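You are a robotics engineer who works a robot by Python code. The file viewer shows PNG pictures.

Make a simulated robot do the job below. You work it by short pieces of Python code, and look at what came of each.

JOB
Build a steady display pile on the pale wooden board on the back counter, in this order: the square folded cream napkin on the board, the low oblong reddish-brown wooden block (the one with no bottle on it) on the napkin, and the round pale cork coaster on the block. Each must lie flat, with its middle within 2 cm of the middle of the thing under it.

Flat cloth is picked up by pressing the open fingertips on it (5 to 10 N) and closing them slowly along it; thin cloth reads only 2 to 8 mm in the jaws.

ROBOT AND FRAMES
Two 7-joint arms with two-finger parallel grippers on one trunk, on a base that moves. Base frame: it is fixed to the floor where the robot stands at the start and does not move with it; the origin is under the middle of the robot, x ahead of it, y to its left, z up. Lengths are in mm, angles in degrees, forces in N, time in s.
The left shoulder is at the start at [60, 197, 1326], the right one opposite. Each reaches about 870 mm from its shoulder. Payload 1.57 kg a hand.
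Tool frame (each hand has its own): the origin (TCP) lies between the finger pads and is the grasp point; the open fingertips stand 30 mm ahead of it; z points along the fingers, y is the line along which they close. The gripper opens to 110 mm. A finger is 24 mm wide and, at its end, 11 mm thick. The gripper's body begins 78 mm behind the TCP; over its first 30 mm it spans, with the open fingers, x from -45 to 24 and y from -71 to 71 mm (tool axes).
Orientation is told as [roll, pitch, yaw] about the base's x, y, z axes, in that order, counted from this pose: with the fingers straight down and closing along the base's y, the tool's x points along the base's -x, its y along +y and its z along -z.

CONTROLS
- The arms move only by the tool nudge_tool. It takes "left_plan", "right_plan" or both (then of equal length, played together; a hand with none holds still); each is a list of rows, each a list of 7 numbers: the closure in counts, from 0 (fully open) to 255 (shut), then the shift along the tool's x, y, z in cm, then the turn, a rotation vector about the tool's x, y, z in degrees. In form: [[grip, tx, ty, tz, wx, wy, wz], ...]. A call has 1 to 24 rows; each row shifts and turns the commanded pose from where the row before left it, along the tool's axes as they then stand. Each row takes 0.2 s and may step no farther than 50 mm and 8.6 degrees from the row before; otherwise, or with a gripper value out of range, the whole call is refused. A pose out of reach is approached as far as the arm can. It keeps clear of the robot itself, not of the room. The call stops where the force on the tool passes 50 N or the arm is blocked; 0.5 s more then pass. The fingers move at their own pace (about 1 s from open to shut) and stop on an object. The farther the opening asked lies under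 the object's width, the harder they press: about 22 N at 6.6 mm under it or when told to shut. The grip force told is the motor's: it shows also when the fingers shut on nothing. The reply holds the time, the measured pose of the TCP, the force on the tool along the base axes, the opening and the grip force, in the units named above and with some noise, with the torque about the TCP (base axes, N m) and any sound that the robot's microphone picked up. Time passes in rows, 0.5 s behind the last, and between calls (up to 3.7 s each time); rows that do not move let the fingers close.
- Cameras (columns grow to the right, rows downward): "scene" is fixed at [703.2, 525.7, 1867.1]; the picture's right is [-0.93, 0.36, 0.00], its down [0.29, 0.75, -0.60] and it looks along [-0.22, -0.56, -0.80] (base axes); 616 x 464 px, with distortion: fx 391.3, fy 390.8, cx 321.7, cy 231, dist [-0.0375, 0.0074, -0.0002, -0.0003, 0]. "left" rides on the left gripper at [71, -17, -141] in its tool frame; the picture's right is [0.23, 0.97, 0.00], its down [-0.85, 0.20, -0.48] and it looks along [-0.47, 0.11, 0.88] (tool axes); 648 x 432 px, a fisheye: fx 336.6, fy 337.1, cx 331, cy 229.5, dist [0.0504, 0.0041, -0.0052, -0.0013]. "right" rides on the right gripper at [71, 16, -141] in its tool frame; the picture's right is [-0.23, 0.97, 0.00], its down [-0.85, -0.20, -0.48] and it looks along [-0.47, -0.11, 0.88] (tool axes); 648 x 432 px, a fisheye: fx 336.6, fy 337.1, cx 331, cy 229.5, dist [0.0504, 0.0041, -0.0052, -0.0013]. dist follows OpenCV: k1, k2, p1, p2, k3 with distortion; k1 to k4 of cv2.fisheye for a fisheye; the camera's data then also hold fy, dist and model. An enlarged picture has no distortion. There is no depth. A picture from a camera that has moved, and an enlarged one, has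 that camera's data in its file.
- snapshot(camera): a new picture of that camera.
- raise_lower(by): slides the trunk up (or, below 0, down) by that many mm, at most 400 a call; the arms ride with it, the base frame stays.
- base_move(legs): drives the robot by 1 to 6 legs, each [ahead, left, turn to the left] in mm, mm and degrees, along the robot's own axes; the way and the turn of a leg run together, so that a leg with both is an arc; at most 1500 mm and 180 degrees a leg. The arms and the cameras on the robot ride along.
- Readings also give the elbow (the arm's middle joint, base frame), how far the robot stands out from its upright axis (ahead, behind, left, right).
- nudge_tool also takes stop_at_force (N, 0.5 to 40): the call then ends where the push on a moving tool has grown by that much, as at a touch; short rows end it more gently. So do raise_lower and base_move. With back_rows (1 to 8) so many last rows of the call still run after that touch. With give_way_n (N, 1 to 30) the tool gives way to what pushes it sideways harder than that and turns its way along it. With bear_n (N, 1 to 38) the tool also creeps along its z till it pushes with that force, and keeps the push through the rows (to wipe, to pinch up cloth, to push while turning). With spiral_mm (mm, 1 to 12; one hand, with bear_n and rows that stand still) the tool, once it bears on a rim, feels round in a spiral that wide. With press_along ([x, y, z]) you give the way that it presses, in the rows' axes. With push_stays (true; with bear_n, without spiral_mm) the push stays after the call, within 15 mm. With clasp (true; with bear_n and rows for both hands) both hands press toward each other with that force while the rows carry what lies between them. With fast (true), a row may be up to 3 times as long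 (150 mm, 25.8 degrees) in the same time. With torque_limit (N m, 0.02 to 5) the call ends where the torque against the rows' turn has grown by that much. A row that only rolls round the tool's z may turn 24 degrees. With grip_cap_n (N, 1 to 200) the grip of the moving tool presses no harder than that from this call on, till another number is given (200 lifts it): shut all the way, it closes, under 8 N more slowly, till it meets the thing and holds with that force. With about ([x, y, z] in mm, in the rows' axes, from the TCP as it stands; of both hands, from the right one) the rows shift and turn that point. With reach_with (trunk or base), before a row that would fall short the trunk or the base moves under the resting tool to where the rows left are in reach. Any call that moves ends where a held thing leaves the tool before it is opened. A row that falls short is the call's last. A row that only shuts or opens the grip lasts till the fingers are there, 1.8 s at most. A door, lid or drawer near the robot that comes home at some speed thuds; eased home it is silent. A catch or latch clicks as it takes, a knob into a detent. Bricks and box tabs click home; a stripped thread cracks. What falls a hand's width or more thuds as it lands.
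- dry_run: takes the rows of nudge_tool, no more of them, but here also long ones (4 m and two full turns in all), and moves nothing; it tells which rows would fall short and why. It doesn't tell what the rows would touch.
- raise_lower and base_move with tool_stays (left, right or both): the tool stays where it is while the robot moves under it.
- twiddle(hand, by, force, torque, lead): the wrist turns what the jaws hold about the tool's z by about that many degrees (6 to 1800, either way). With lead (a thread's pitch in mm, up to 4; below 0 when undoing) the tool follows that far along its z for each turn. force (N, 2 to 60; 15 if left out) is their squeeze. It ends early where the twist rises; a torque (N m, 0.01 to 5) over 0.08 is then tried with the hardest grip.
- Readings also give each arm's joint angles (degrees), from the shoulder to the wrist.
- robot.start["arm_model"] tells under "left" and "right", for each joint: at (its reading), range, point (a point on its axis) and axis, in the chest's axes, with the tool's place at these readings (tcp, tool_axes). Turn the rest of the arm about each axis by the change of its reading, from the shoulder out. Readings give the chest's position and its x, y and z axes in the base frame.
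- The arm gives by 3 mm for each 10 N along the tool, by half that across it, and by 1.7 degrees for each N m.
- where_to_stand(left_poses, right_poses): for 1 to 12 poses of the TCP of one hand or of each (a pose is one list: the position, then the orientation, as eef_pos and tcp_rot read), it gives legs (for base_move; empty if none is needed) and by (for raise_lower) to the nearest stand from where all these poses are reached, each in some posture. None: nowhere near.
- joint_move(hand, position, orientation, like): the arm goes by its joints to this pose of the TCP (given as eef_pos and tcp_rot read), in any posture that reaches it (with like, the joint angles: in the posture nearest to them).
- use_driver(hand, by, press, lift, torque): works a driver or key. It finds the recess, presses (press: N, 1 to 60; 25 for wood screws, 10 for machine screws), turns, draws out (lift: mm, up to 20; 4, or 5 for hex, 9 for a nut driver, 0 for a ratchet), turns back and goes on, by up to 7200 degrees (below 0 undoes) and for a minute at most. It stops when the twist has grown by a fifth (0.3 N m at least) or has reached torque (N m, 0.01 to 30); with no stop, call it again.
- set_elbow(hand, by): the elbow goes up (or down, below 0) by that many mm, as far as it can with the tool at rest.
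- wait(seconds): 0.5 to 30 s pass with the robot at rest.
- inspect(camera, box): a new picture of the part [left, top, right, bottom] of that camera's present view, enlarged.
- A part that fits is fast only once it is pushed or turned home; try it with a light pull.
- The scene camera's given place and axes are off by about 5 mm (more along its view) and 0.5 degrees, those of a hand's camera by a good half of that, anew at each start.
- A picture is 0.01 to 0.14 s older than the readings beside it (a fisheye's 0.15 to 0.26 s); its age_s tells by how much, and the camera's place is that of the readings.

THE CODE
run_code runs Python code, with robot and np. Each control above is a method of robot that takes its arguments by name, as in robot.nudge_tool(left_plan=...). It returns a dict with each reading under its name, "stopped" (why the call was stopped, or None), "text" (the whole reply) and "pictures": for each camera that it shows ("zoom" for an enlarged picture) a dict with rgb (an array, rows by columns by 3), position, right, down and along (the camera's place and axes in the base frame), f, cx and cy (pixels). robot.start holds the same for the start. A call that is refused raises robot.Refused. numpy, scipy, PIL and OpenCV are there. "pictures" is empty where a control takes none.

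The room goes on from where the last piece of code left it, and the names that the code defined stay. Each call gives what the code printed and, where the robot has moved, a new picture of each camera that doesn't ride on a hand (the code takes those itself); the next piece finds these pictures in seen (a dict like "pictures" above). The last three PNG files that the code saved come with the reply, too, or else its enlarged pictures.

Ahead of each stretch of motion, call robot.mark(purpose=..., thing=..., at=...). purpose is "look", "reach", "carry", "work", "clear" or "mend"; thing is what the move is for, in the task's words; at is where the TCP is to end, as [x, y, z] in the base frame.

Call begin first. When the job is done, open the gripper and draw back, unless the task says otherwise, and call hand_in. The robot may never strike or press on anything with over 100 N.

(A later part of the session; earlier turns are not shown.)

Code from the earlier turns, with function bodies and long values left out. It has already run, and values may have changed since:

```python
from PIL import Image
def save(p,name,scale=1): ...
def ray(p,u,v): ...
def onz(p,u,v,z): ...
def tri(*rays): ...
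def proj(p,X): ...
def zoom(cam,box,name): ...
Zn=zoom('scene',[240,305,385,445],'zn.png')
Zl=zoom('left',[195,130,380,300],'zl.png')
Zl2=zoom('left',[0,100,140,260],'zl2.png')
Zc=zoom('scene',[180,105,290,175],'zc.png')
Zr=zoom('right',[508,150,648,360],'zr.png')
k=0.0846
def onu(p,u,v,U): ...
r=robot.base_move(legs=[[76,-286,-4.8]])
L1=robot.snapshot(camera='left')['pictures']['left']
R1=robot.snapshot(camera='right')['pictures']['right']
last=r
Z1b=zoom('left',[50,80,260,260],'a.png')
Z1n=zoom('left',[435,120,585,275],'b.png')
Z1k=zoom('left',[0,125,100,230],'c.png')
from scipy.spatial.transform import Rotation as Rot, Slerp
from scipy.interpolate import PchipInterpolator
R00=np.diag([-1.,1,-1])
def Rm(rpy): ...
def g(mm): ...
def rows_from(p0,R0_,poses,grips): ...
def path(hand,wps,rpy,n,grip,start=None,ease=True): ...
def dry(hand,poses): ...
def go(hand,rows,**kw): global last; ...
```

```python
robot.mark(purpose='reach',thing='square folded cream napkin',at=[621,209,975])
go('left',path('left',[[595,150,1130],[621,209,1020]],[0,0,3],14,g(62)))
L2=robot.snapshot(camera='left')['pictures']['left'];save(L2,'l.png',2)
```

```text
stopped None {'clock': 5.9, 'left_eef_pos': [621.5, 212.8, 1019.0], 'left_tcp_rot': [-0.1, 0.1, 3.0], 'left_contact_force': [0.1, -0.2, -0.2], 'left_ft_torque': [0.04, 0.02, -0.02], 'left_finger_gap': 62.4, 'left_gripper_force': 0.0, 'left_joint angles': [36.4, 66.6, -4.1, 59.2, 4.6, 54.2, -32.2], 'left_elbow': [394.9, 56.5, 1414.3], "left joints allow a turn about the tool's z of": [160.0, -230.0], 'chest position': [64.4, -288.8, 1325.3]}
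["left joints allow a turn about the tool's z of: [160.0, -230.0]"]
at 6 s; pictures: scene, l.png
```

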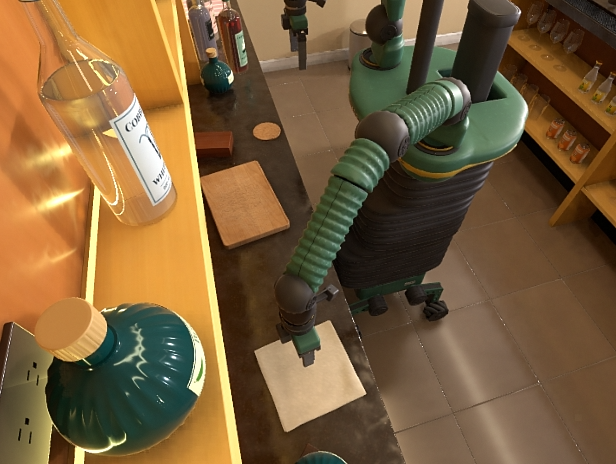

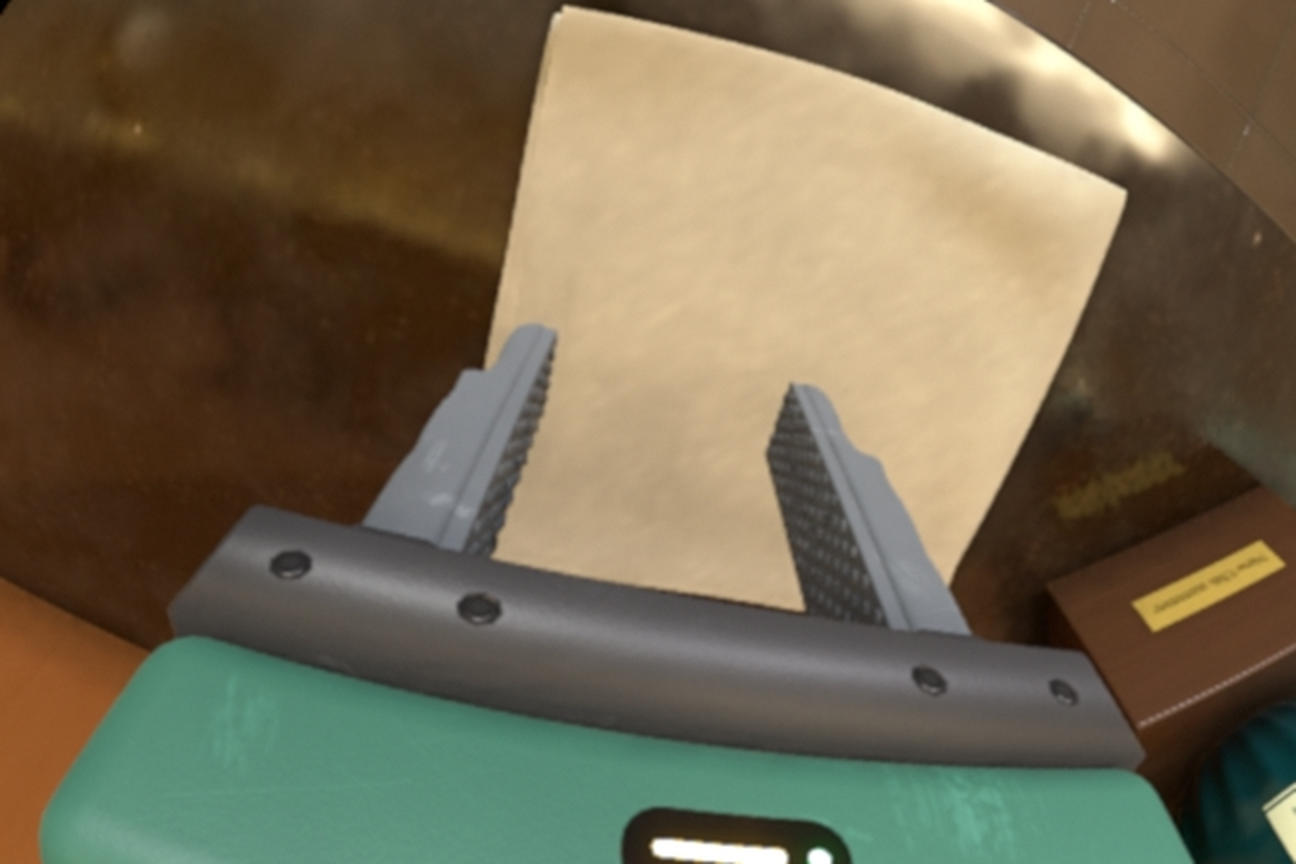

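```python
h=lambda u,v:((u-0.5)/2,(v-0.5)/2)
print(tri(ray(L2,*h(1127,191)),ray(Z1n,559,177),ray(Zl,568,192)))
print(tri(ray(L2,*h(563,5)),ray(Z1n,127,144)))
print(tri(ray(L2,*h(137,129)),ray(L1,*h(722,319)),ray(Zl2,630,355)))
print([onz(L2,*h(*a),945) for a in [(1127,191),(950,582),(552,14),(563,5),(484,368),(515,170),(850,75)]])
print([onz(Zl,*a,945) for a in [(568,192),(491,547),(484,551),(98,499)]])
```

```text
(array([512.8, 349.7, 946.9]), [1.5252584705381664, 0.9522929527180841, 0.8746072294259196])
(array([524. , 155.4, 950.4]), [1.0908150816260995, 1.0908150816260165])
(array([584.4,   8.4, 943.8]), [2.611011803298025, 2.0690101028788446, 1.1709791715247018])
[array([513.7, 352. , 945. ]), array([685.7, 361.5, 945. ]), array([527.8, 151.6, 945. ]), array([524.4, 154.1, 945. ]), array([645.4, 155.6, 945. ]), array([577.2, 152.3, 945. ]), array([519. , 242.6, 945. ])]
[array([513. , 349.1, 945. ]), array([706.3, 360.9, 945. ]), array([709.6, 358. , 945. ]), array([721.8, 161.8, 945. ])]
at 6 s; pictures: none, as the robot has not moved
```

```python
go('left',path('left',[[620,208,990],[620,208,968]],[0,0,3],12,g(62),ease=False),stop_at_force=3)
```

```text
stopped stopped in row 11 (left hand): the force on the tool changed by as much as was asked; the commanded pose now lies on the row's line, as far along as the tool got {'clock': 8.6, 'left_eef_pos': [619.6, 207.5, 980.2], 'left_tcp_rot': [-0.1, 0.0, 3.0], 'left_contact_force': [-1.2, 0.0, -1.0], 'left_ft_torque': [0.01, 0.01, -0.01], 'left_finger_gap': 62.4, 'left_gripper_force': 0.1, 'left_joint angles': [36.1, 70.8, -3.9, 58.3, 4.7, 50.9, -31.8], 'left_elbow': [403.6, 57.7, 1392.7], "left joints allow a turn about the tool's z of": [160.0, -230.0], 'chest position': [64.4, -289.0, 1325.3]}
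["left joints allow a turn about the tool's z of: [160.0, -230.0]", "stopped in row 11 (left hand): the force on the tool changed by as much as was asked; the commanded pose now lies on the row's line, as far along as the tool got"]
at 9 s; pictures: scene
```

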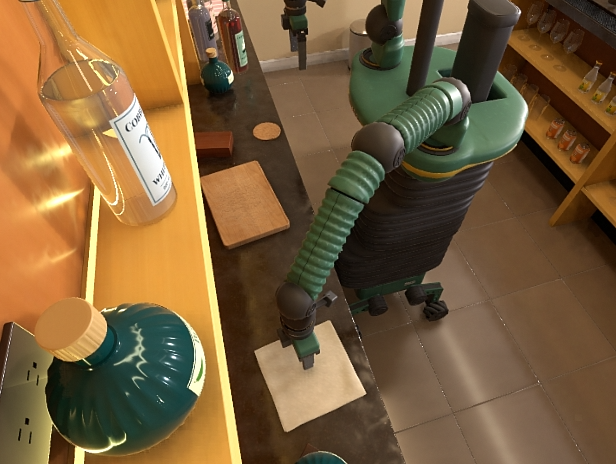

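```python
robot.mark(purpose='reach',thing='square folded cream napkin',at=[620,208,978])
rows=[[g(62),0,0,0,0,0,0]]*5+[[g(x),0,0,0,0,0,0] for x in np.linspace(57,0,13)]+[[255,0,0,0,0,0,0]]*2
go('left',rows,bear_n=7)
L3=robot.snapshot(camera='left')['pictures']['left'];save(L3,'l.png',2)
Z=zoom('scene',[240,305,385,445],'a.png')
```

```text
stopped None {'clock': 13.7, 'left_eef_pos': [620.1, 206.2, 980.8], 'left_tcp_rot': [0.1, 0.1, 3.2], 'left_contact_force': [-0.2, -0.8, 6.6], 'left_mean force': [-0.25, -0.26, 6.68], 'left_ft_torque': [-0.08, 0.02, -0.03], 'left_finger_gap': 0.0, 'left_gripper_force': 16.2, 'left_joint angles': [36.0, 71.0, -3.9, 58.2, 4.7, 50.9, -31.7], 'left_elbow': [400.2, 58.0, 1393.0], "left joints allow a turn about the tool's z of": [160.0, -230.0], 'chest position': [63.1, -291.1, 1325.2]}
["left joints allow a turn about the tool's z of: [160.0, -230.0]"]
at 14 s; pictures: scene, l.png, a.png
```

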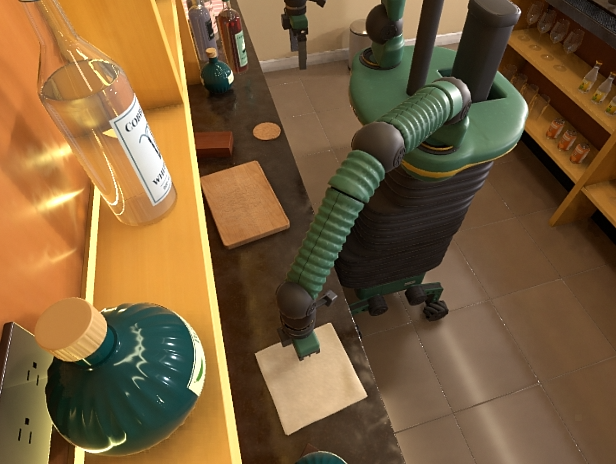

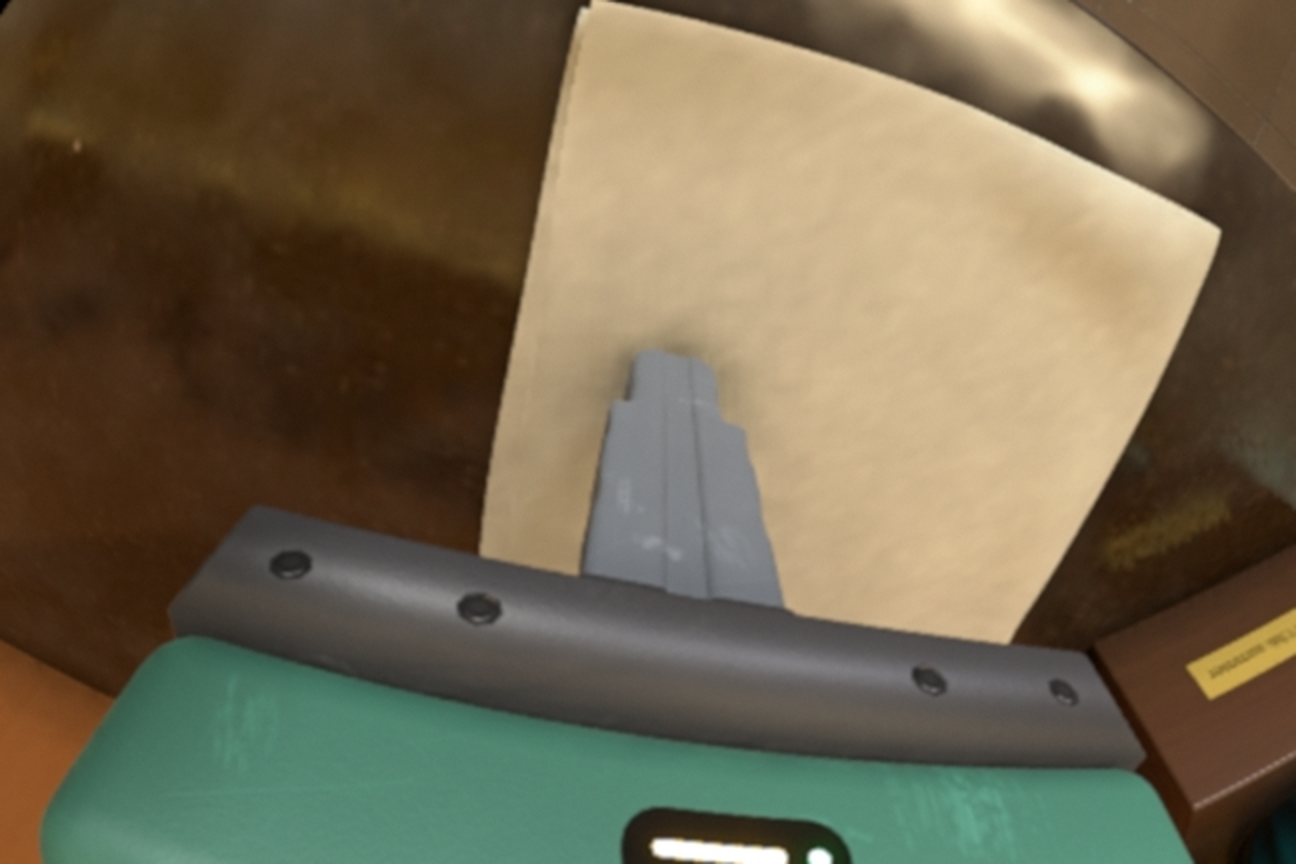

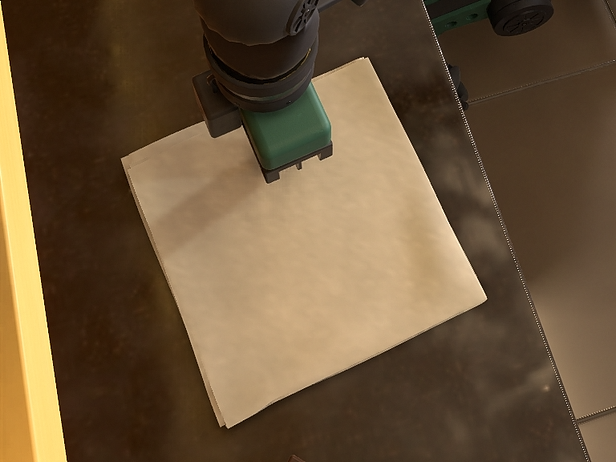

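```python
print([onz(L3,*h(*a),948) for a in [(1221,232),(1013,641),(579,10),(480,553)]])
print(tri(ray(L3,*h(77,146)),ray(L1,*h(722,319)),ray(Zl2,630,355)))
robot.mark(purpose='mend',thing='square folded cream napkin',at=[617,263,980])
go('left',path('left',[[620,210,995],[618,240,1000],[617,262,994],[617,263,984]],[0,0,3],10,[255,255,200,100,0,0,0,0,0,0]))
L4=robot.snapshot(camera='left')['pictures']['left'];save(L4,'l.png',2)
```

```text
[array([515.4, 356.4, 948. ]), array([680.1, 366.6, 948. ]), array([529.5, 159.1, 948. ]), array([691.2, 165. , 948. ])]
(array([585. ,   8.5, 943.2]), [3.06128248612738, 2.431700835239921, 0.8890217531411417])
stopped None {'clock': 16.7, 'left_eef_pos': [615.6, 262.8, 983.9], 'left_tcp_rot': [-0.2, -0.1, 3.2], 'left_contact_force': [0.9, 0.4, 0.2], 'left_ft_torque': [0.01, 0.05, -0.01], 'left_finger_gap': 109.4, 'left_gripper_force': 0.1, 'left_joint angles': [41.6, 77.8, -3.6, 42.8, 4.4, 59.4, -36.1], 'left_elbow': [390.5, 87.7, 1358.3], "left joints allow a turn about the tool's z of": [150.0, -220.0], 'chest position': [64.0, -288.1, 1324.8]}
["left joints allow a turn about the tool's z of: [150.0, -220.0]"]
at 17 s; pictures: scene, l.png
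```

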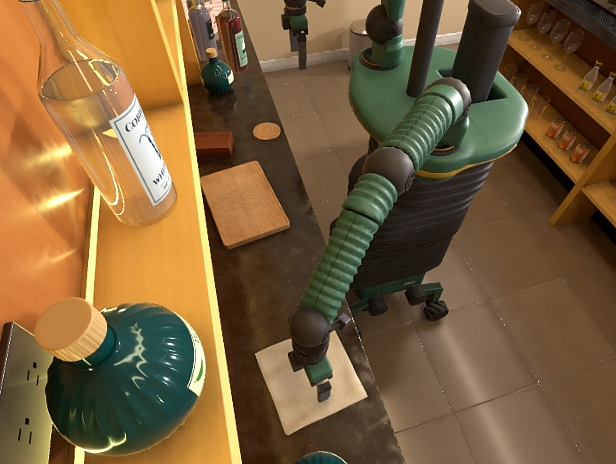

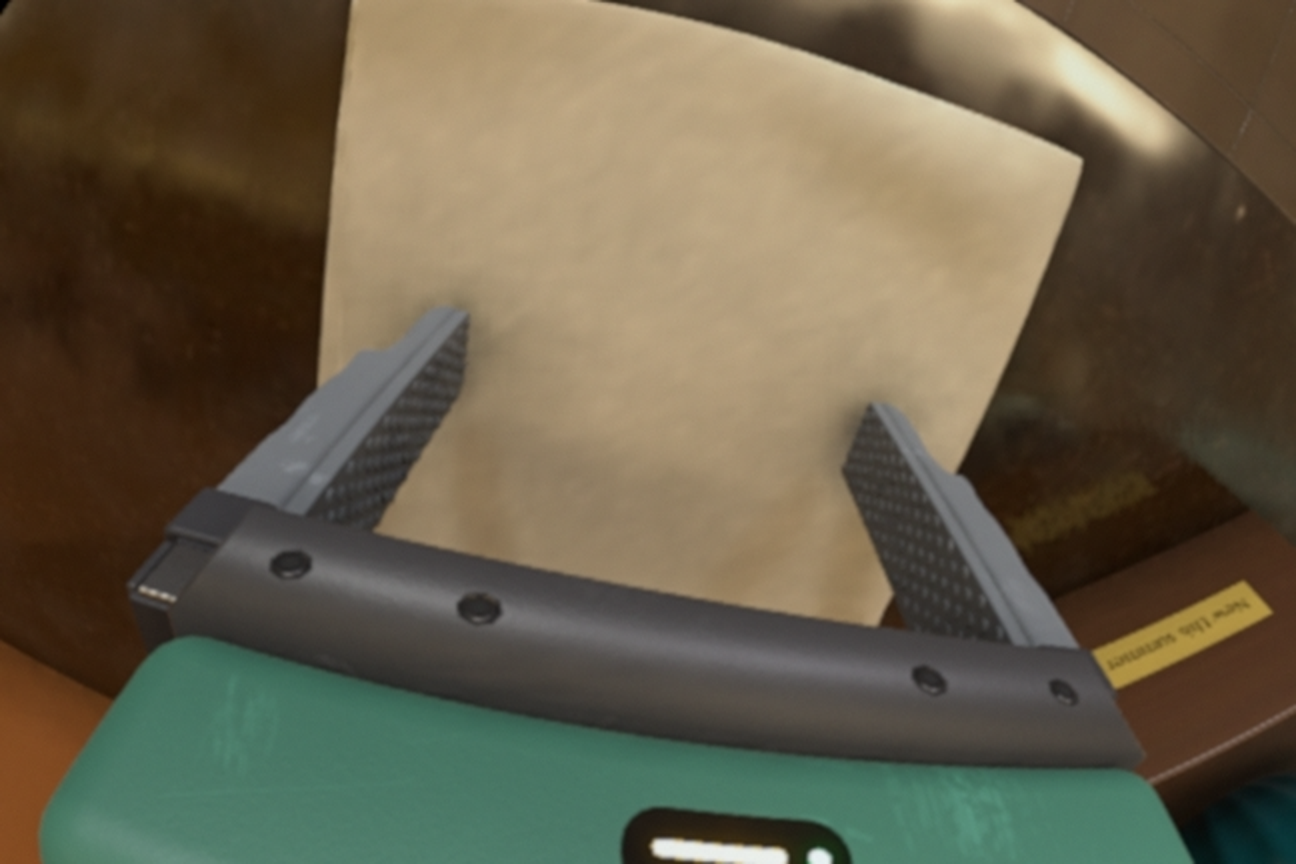

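```python
robot.mark(purpose='reach',thing='square folded cream napkin',at=[616,263,980])
rows=[[0,0,0,0,0,0,0]]*5+[[g(x),0,0,0,0,0,0] for x in np.linspace(105,0,18)]+[[255,0,0,0,0,0,0]]*1
go('left',rows,bear_n=9)
L5=robot.snapshot(camera='left')['pictures']['left'];save(L5,'l.png',2)
Z=zoom('scene',[240,305,385,445],'a.png')
```

```text
stopped None {'clock': 21.6, 'left_eef_pos': [615.3, 262.0, 982.9], 'left_tcp_rot': [0.1, -0.1, 2.9], 'left_contact_force': [-0.6, -0.4, 9.8], 'left_mean force': [-0.04, -0.27, 8.22], 'left_ft_torque': [-0.03, 0.05, -0.02], 'left_finger_gap': 0.0, 'left_gripper_force': 17.2, 'left_joint angles': [41.4, 78.9, -3.7, 41.5, 4.2, 59.7, -36.1], 'left_elbow': [390.0, 86.9, 1349.7], "left joints allow a turn about the tool's z of": [150.0, -220.0], 'chest position': [63.9, -292.1, 1324.0]}
["left joints allow a turn about the tool's z of: [150.0, -220.0]"]
at 22 s; pictures: scene, l.png, a.png
```

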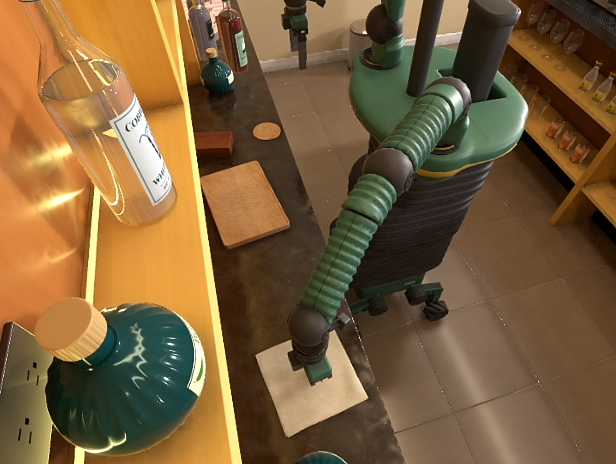

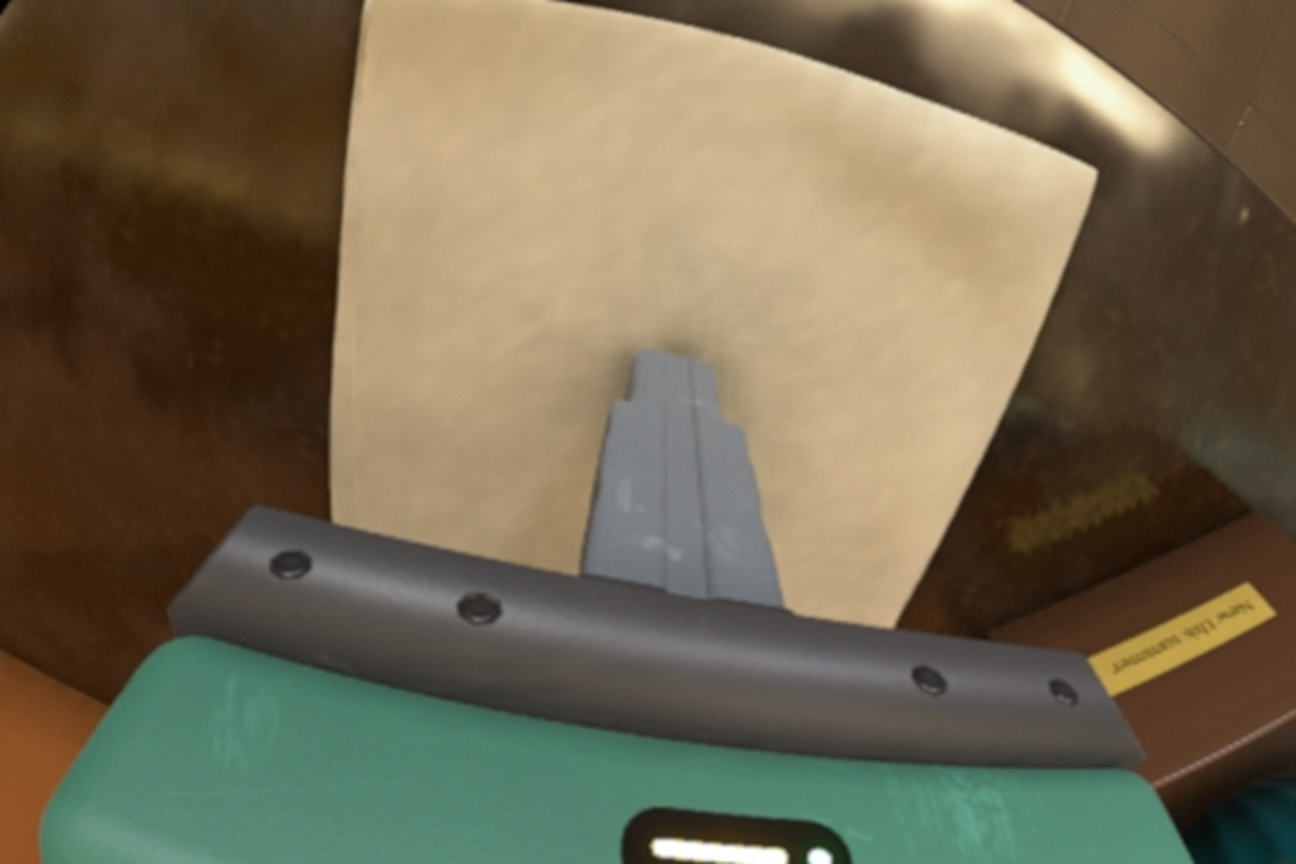

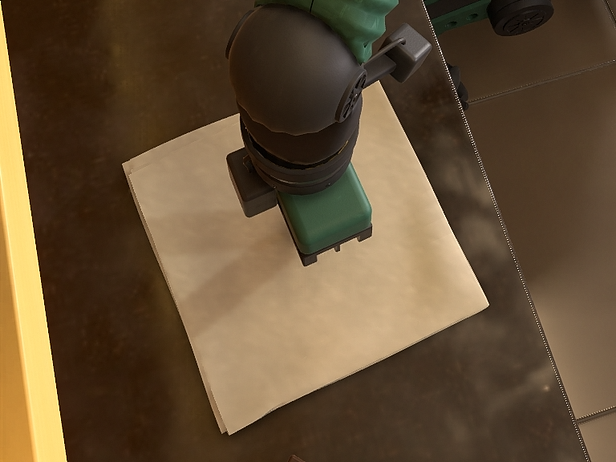

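```python
Z5=Z
print([onz(Z5,*a,930) for a in [(489,305),(229,434),(122,164)]],[onz(Zn,*a,930) for a in [(483,291),(224,417),(120,150)]])
A=zoom('left',[280,130,400,250],'a.png')
B=zoom('scene',[270,385,375,445],'b.png')
C=zoom('scene',[245,335,320,440],'c.png')
for n in 'abc':
    im=Image.open(n+'.png');im.resize((im.width*2,im.height*2),Image.LANCZOS).save(n+'.png')
```

```text
[array([524.9, 357.8, 930. ]), array([719.4, 368.6, 930. ]), array([737.4, 169.1, 930. ])] [array([524.9, 347.9, 930. ]), array([719.3, 357.8, 930. ]), array([736. , 158.3, 930. ])]
at 22 s; pictures: a.png, b.png, c.png
```

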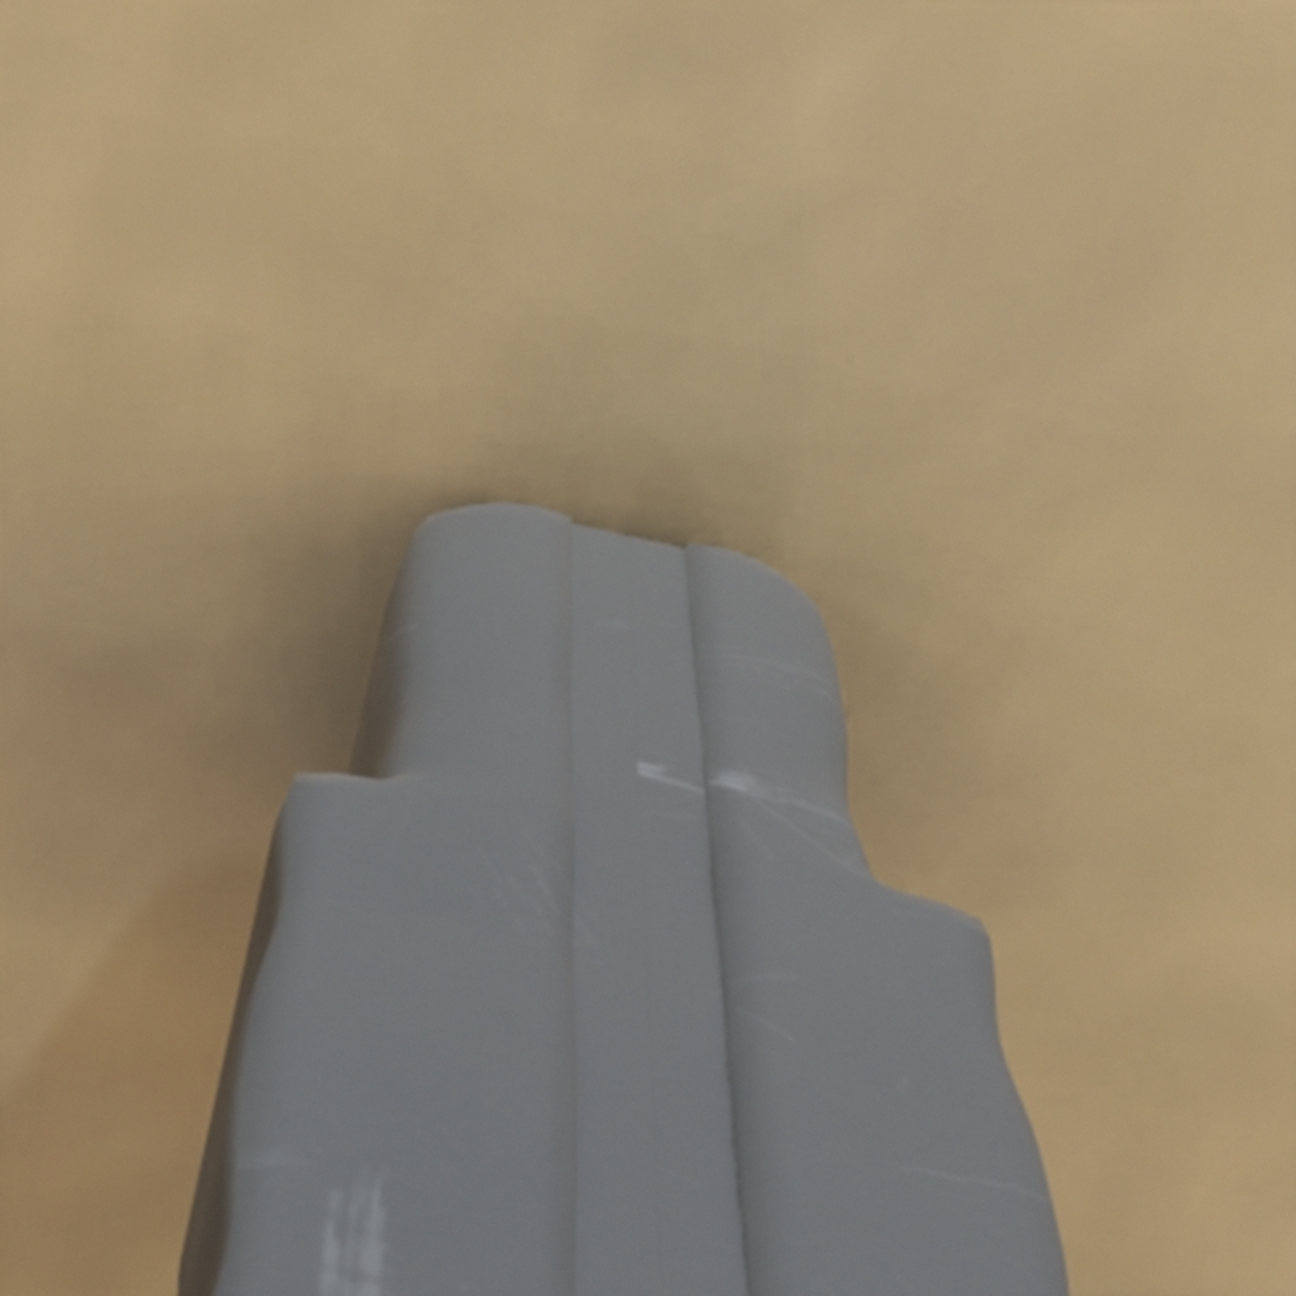

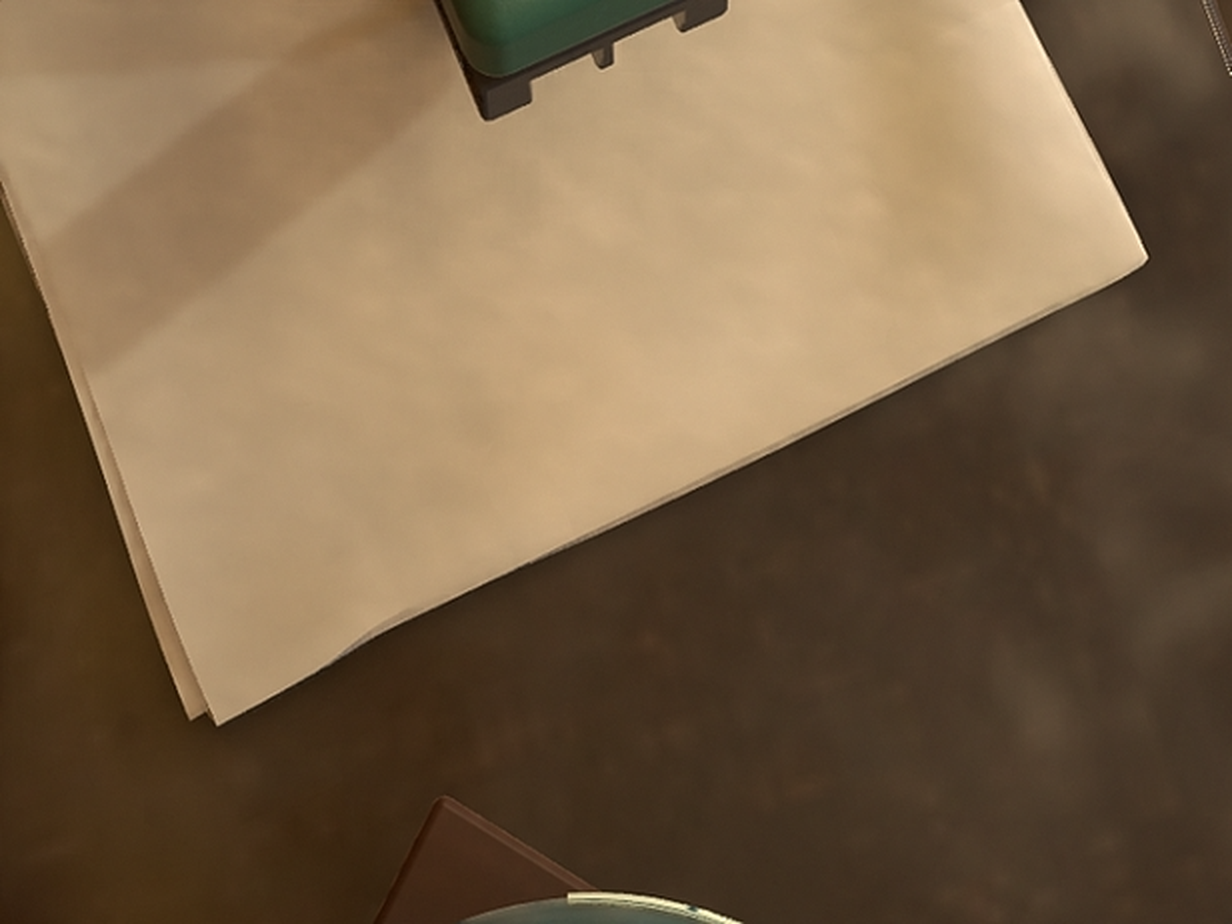

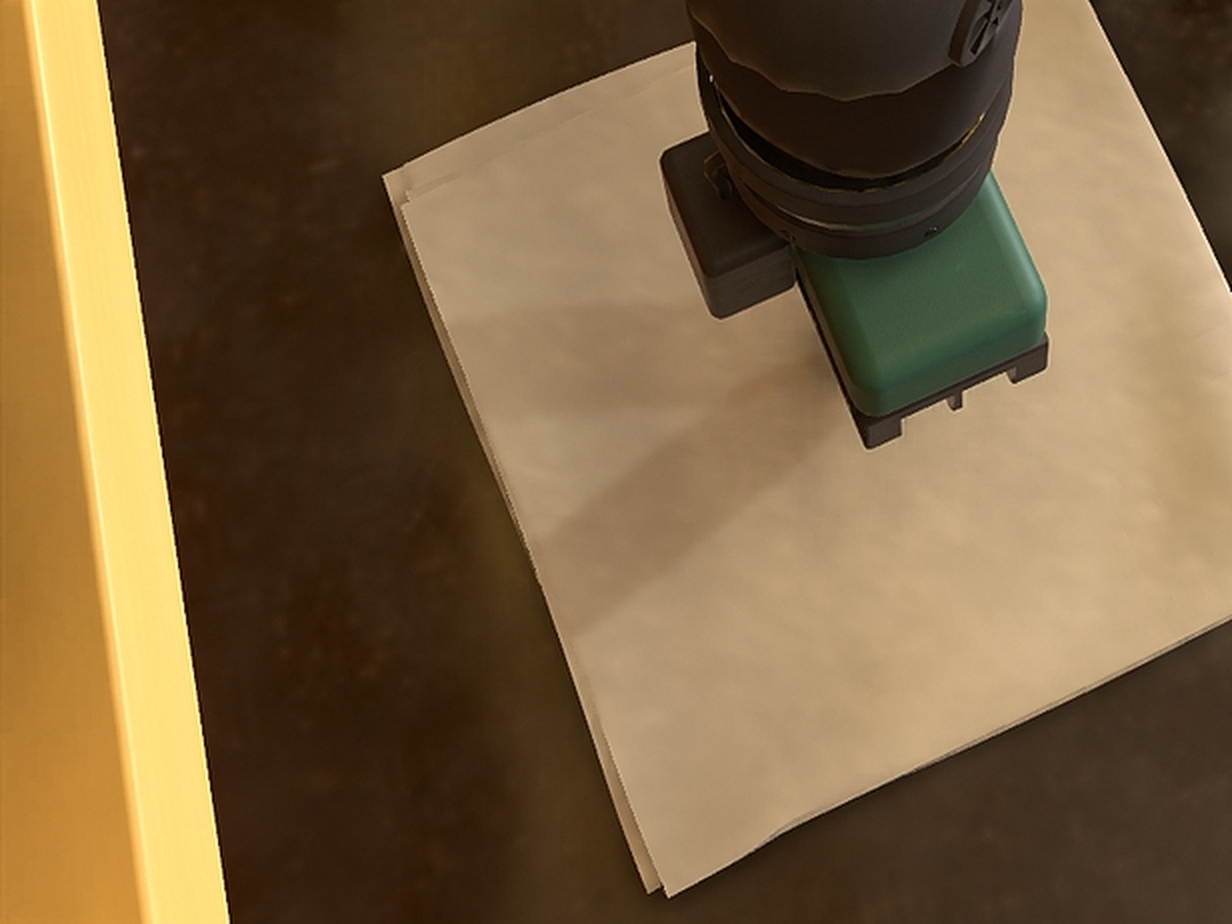

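```python
ZC=943
E=[onz(Zl,200,2,ZC),onz(Zl,645,145,ZC),onz(Z1n,172,1,ZC),onz(Z1n,520,86,ZC),onz(Z1b,400,1,ZC),onz(Z1b,645,62,ZC),onz(L1,*h(200,58),ZC),onz(L1,*h(700,117),ZC),onz(L5,*h(1020,2),ZC),onz(L5,*h(1290,215),ZC),onz(R1,*h(600,385),ZC),onz(R1,*h(1000,300),ZC),onz(R1,*h(1250,258),ZC)]
for e in E: print(e,round(e[0]-k*e[1],1))
print('board',[onz(Z1b,*a,961) for a in [(597,224),(612,514),(183,485),(61,186)]])
print(tri(ray(Z1b,588,229),ray(Zl2,268,201)),tri(ray(Z1b,603,511),ray(Zl2,364,504)))
print('blk',[onz(Z1k,*a,ZC) for a in [(325,250),(336,478),(95,157)]])
for z in (978,981,984): print([onz(Z1k,*a,z) for a in [(231,271),(255,516),(30,441)]])
# finger profile in tool frame (face x=+12)
def tool_pt(p,u,v,x=12):
    o,d=ray(p,u,v);R=Rm(last['left_tcp_rot']);o=R.T@(o-np.array(last['left_eef_pos']));d=R.T@d
    return o+d*(x-o[0])/d[0]
print([tool_pt(L5,*h(*a)) for a in [(678,355),(636,355),(629,400),(611,402),(598,470),(582,572),(712,368),(720,418),(744,430),(784,606)]])
print('body',[tool_pt(L5,*h(*a),x=24) for a in [(255,508),(170,610),(1090,655),(1143,755),(45,820)]])
def Rh(yaw,tilt):
    z=np.array([np.cos(np.radians(yaw))*np.cos(np.radians(tilt)),np.sin(np.radians(yaw))*np.cos(np.radians(tilt)),-np.sin(np.radians(tilt))])
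    x=np.array([np.sin(np.radians(yaw)),-np.cos(np.radians(yaw)),0]);return np.stack([x,np.cross(z,x),z],1)
def rpy_of(R): return list(Rot.from_matrix(R@R00.T).as_euler('xyz',degrees=True))
F=np.diag([-1.,-1,1])
for Q in (Rh(3,0),Rh(3,0)@F):
    e=rpy_of(Q);print(np.array(e))
    print(dry('left',[[545,260,983,0,0,3],[530,260,1030,0,0,3],[390,255,1000,*e],[390,255,948,*e],[445,257,948,*e],[450,257,1000,*e]]))
```

```text
[470.4 185.  943. ] 454.8
[486.  375.9 943. ] 454.2
[466.6 157.9 943. ] 453.3
[478.7 316.  943. ] 451.9
[ 428.8 -271.7  943. ] 451.8
[ 439.2 -140.3  943. ] 451.1
[ 419.5 -392.4  943. ] 452.7
[446.9 -28.  943. ] 449.2
[480.2 321.3 943. ] 453.0
[489.8 445.8 943. ] 452.0
[ 392.4 -727.3  943. ] 453.9
[ 415.1 -462.5  943. ] 454.2
[ 435. -242.  943.] 455.5
board [array([ 525.6, -162.3,  961. ]), array([ 723.4, -151.6,  961. ]), array([ 740. , -452.1,  961. ]), array([ 546.3, -467.9,  961. ])]
(array([ 530.3, -168.1,  958.4]), [0.7097678750610097, 0.7097678750609654]) (array([ 721.2, -157.8,  962.3]), [0.12193146927221957, 0.12193146927220766])
blk [array([ 615.7, -536.2,  943. ]), array([ 733.5, -574.3,  943. ]), array([ 587.4, -618.4,  943. ])]
[array([ 617.7, -541.7,  978. ]), array([ 738.1, -580. ,  978. ]), array([ 711.2, -664.7,  978. ])]
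[array([ 616.5, -538.2,  981. ]), array([ 736. , -576.3,  981. ]), array([ 709.4, -660.4,  981. ])]
[array([ 615.4, -534.8,  984. ]), array([ 734. , -572.6,  984. ]), array([ 707.5, -656.1,  984. ])]
[array([12. ,  1.7, 37.6]), array([ 12. , -10. ,  30.2]), array([ 12. , -10.5,  -0.1]), array([ 12. , -14.4,  -3.2]), array([ 12. , -14.6, -33.8]), array([ 12. , -14.5, -63.5]), array([12. , 11.2, 33.1]), array([12. , 10.9,  0.6]), array([12. , 16.2, -3.2]), array([ 12. ,  16.1, -63.1])]
body [array([ 24. , -54.7, -79.9]), array([ 24. , -54.6, -98.6]), array([ 24. ,  57.3, -80. ]), array([ 24. ,  55.5, -98.6]), array([  24. ,  -52.5, -123.1])]
[-90.   0.  93.]
every row is in reach
[ 90.   0. -87.]
every row is in reach
at 22 s; pictures: scene
```

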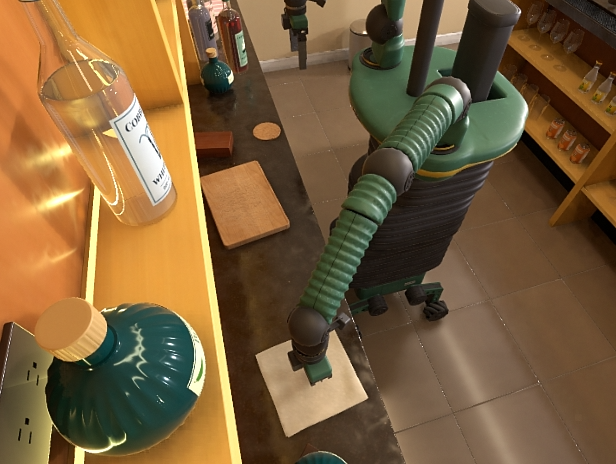

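```python
robot.mark(purpose='work',thing='square folded cream napkin',at=[530,258,982])
t=np.linspace(0,1,13);s=t-0.75*np.sin(2*np.pi*t)/(2*np.pi)
rows=[[255,float(d*8.5),0,0,0,0,0] for d in np.diff(s)]
go('left',rows,bear_n=7)
L6=robot.snapshot(camera='left')['pictures']['left'];save(L6,'l.png',2)
Z6=zoom('scene',[260,290,420,445],'a.png')
```

```text
stopped None {'clock': 24.6, 'left_eef_pos': [531.2, 258.3, 981.8], 'left_tcp_rot': [0.1, -0.1, 2.9], 'left_contact_force': [1.3, -0.6, 7.0], 'left_ft_torque': [-0.02, -0.05, -0.04], 'left_finger_gap': 0.0, 'left_gripper_force': 17.6, 'left_joint angles': [46.1, 63.8, -3.0, 74.1, 4.1, 42.1, -42.2], 'left_elbow': [362.2, 93.9, 1431.8], "left joints allow a turn about the tool's z of": [160.0, -240.0], 'chest position': [63.2, -290.4, 1324.5]}
["left joints allow a turn about the tool's z of: [160.0, -240.0]"]
at 25 s; pictures: scene, l.png, a.png
```

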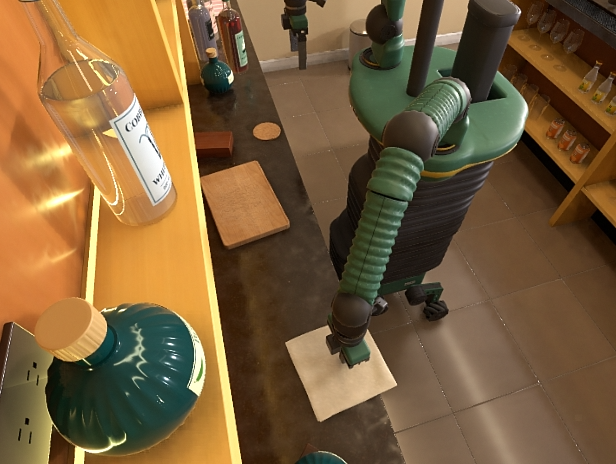

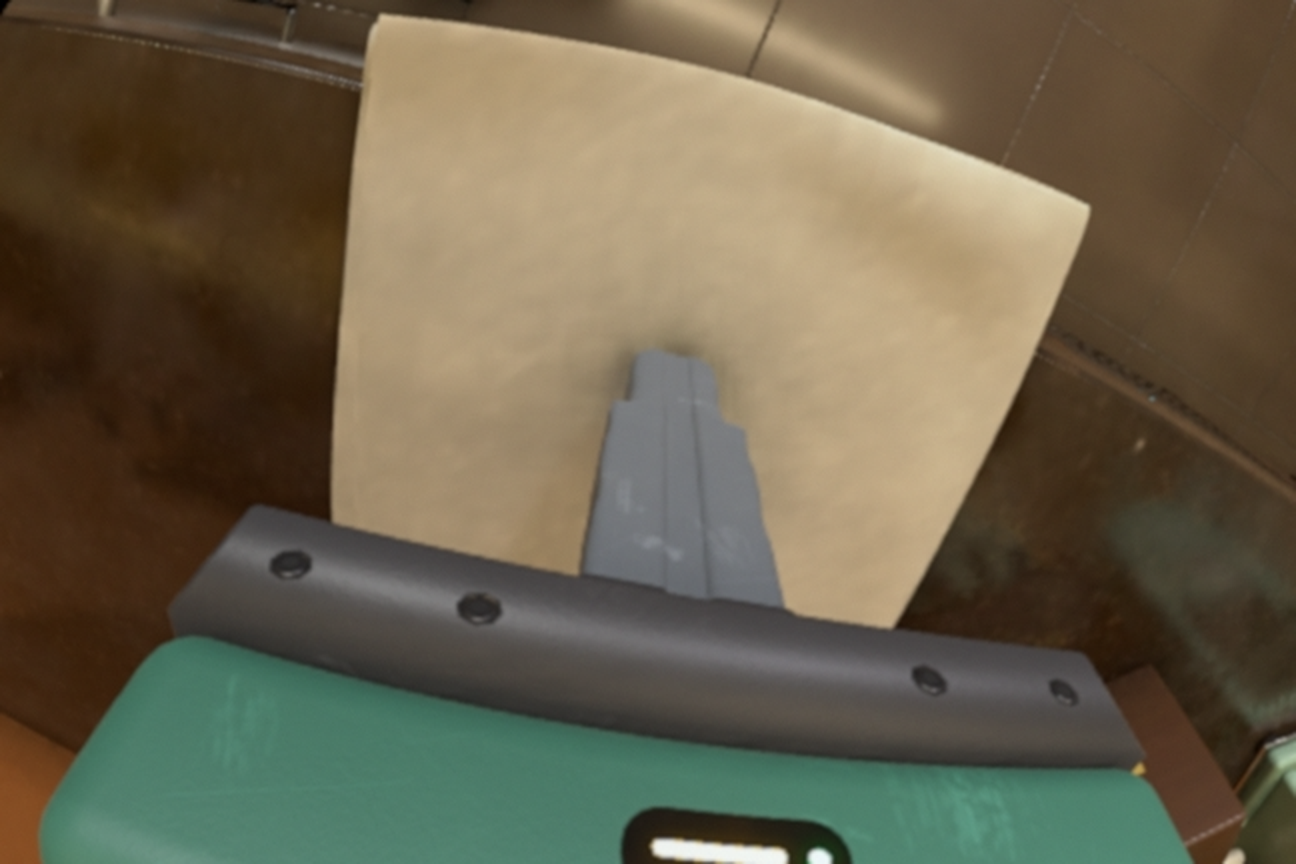

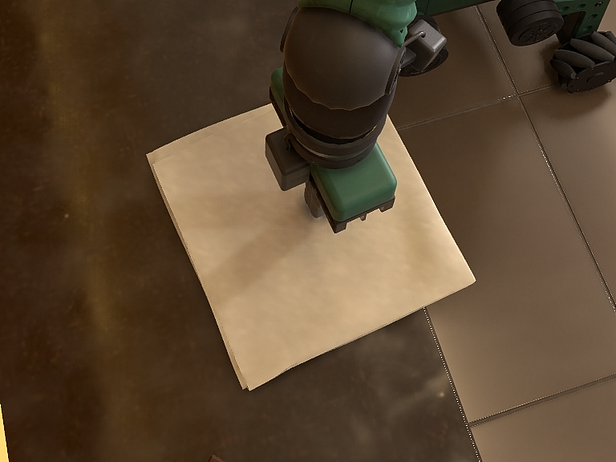

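```python
N=[onz(L6,*h(*a),950) for a in [(1090,208),(893,628),(372,25),(379,15),(332,522),(750,77)]]
print(N,[round(n[0]-k*n[1],1) for n in N])
E=[onz(L6,*h(*a),ZC) for a in [(358,88),(1040,352),(100,37)]];print(E,[round(n[0]-k*n[1],1) for n in E])
print([onz(Z6,*a,930) for a in [(476,281),(249,390),(146,154)]])
def path2(hand,keys,n,grip,ease=True):
    # keys: list of (pos,R); smooth path through them
    p0=np.array(last[hand+'_eef_pos'],float);Q0=Rm(last[hand+'_tcp_rot'])
    P=np.array([p0]+[kk[0] for kk in keys],float);Rs=Rot.from_matrix([Q0]+[kk[1] for kk in keys])
    dl=np.linalg.norm(np.diff(P,axis=0),axis=1)/50;da=np.degrees((Rs[:-1].inv()*Rs[1:]).magnitude())/8.6
    s=np.r_[0,np.cumsum(np.maximum(np.maximum(dl,da),0.3))];s/=s[-1]
    f=PchipInterpolator(s,P);sl=Slerp(s,Rs);t=np.arange(1,n+1)/n
    if ease: t=t-(0.75 if ease is True else ease)*np.sin(2*np.pi*t)/(2*np.pi)
    poses=[(f(x),sl(min(x,1)).as_matrix()) for x in t]
    path2.poses=poses
    return rows_from(p0,Q0,poses,[grip]*n if np.isscalar(grip) else grip)
Qv=Rm([0,0,3]);Qh=Rh(3,0)
sl=Slerp([0,1],Rot.from_matrix([Qv,Qh]))
keys=[([528,258,1005],sl(0.05).as_matrix()),([450,258,1020],sl(0.45).as_matrix()),([385,258,975],sl(0.85).as_matrix()),([378,258,948],Qh)]
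rows=path2('left',keys,24,[255]*4+[g(45)]*20,ease=0.55)
print(np.array(rows))
print(robot.dry_run(left_plan=rows)['text'])
for p,Q in path2.poses[::2]: print(p+Q[:,2]*30,p-Q[:,2]*243,p+Q@np.array([71,-17,-141]))
```

```text
[array([440.9, 354.7, 950. ]), array([593.4, 360.8, 950. ]), array([452.4, 159.9, 950. ]), array([449.6, 161.2, 950. ]), array([602.7, 163.6, 950. ]), array([443.9, 253.8, 950. ])] [np.float64(410.9), np.float64(562.9), np.float64(438.9), np.float64(436.0), np.float64(588.9), np.float64(422.4)]
[array([469.1, 156.3, 943. ]), array([486. , 364.2, 943. ]), array([462.2,  63.5, 943. ])] [np.float64(455.9), np.float64(455.2), np.float64(456.8)]
[array([449.4, 356.4, 930. ]), array([644.3, 364.9, 930. ]), array([660. , 164.5, 930. ])]
[[255.    0.1  -0.   -1.1   1.3  -1.3  -1.3]
 [255.    0.1  -0.   -1.    1.4  -1.4  -1.5]
 [255.    0.2   0.   -0.4   1.6  -1.6  -1.6]
 [255.    0.3   0.   -0.2   1.9  -1.9  -1.9]
 [150.7   0.4   0.   -0.3   2.3  -2.3  -2.3]
 [150.7   0.6   0.1  -0.3   2.7  -2.7  -2.7]
 [150.7   0.8   0.2  -0.4   3.1  -3.1  -3.1]
 [150.7   1.    0.2  -0.5   3.5  -3.5  -3.5]
 [150.7   1.1   0.3  -0.6   3.9  -3.9  -3.9]
 [150.7   1.1   0.4  -0.7   4.1  -4.1  -4.1]
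 [150.7   1.    0.4  -0.7   4.4  -4.4  -4.4]
 [150.7   0.9   0.5  -0.6   4.5  -4.5  -4.5]
 [150.7   0.9   0.8  -0.6   4.5  -4.5  -4.5]
 [150.7   0.9   0.9  -0.5   4.4  -4.4  -4.4]
 [150.7   0.7   1.   -0.5   4.1  -4.1  -4.1]
 [150.7   0.6   1.   -0.4   3.9  -3.9  -3.9]
 [150.7   0.4   0.9  -0.3   3.5  -3.5  -3.5]
 [150.7   0.2   0.7  -0.2   3.1  -3.1  -3.1]
 [150.7   0.1   0.6  -0.1   2.7  -2.7  -2.7]
 [150.7   0.1   0.6  -0.1   2.3  -2.3  -2.3]
 [150.7   0.1   0.5  -0.1   1.9  -1.9  -1.9]
 [150.7   0.    0.5  -0.1   1.6  -1.6  -1.6]
 [150.7   0.    0.4  -0.    1.4  -1.4  -1.4]
 [150.7   0.    0.4  -0.    1.3  -1.3  -1.3]]
every row is in reach
[531.  257.6 962.6] [ 524.1  263.  1235.4] [ 457.1  238.8 1132.2]
[529.3 255.9 976.3] [ 506.9  274.6 1247.7] [ 447.2  241.6 1142.5]
[523.9 254.2 981.3] [ 478.7  289.1 1248.3] [ 430.   244.7 1141.6]
[511.7 252.1 987.1] [ 434.2  305.8 1243.3] [ 402.1  247.2 1137.2]
[492.2 250.2 992.8] [ 373.4  321.3 1228.1] [ 363.8  247.3 1127.3]
[470.7 249.1 997.7] [ 306.4  330.  1200.2] [ 323.6  243.2 1111.3]
[451.1 249.4 996.9] [ 244.4  328.  1156.9] [ 288.9  234.2 1086.5]
[431.7 250.9 986.9] [ 192.8  315.7 1102. ] [ 260.6  221.9 1053.5]
[418.6 253.1 975.3] [ 159.8  297.5 1050. ] [ 244.4  208.9 1023. ]
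[412.8 255.4 966.2] [ 144.3  278.8 1009.7] [ 239.4  197.6 1000.4]
[409.9 257.4 957.9] [137.8 263.1 979.5] [238.8 188.9 983.2]
[408.4 258.9 951.1] [135.6 250.8 957.4] [240.  182.5 970.4]
at 25 s; pictures: scene
```

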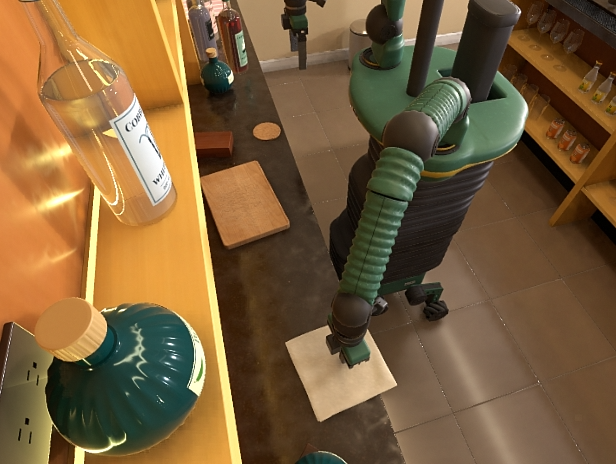

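```python
Qh=Rh(2.5,0)
sl=Slerp([0,1],Rot.from_matrix([Qv,Qh]))
keys=[([528,258,1005],sl(0.04).as_matrix()),([450,257,1024],sl(0.45).as_matrix()),([390,255,978],sl(0.85).as_matrix()),([386,255,948],Qh)]
rows=path2('left',keys,24,[255]*4+[g(45)]*20,ease=0.55)
robot.mark(purpose='reach',thing='square folded cream napkin',at=[439,257,948])
go('left',rows)
L7=robot.snapshot(camera='left')['pictures']['left'];save(L7,'l.png',2)
Z7=zoom('scene',[270,260,470,430],'a.png')
Z7l=zoom('left',[230,90,450,310],'b.png')
```

```text
stopped None {'clock': 30.3, 'left_eef_pos': [383.7, 257.0, 943.8], 'left_tcp_rot': [-90.0, 0.2, 92.6], 'left_contact_force': [0.2, 0.1, -0.4], 'left_ft_torque': [0.03, -0.01, 0.01], 'left_finger_gap': 45.0, 'left_gripper_force': 0.1, 'left_joint angles': [116.4, 100.6, 21.6, 82.7, 67.2, 69.1, -85.4], 'left_elbow': [46.2, 184.3, 1234.8], "left joints allow a turn about the tool's z of": [90.0, -260.0], 'chest position': [62.4, -288.0, 1324.0]}
["left joints allow a turn about the tool's z of: [90.0, -260.0]"]
at 30 s; pictures: scene, l.png, a.png, b.png
```

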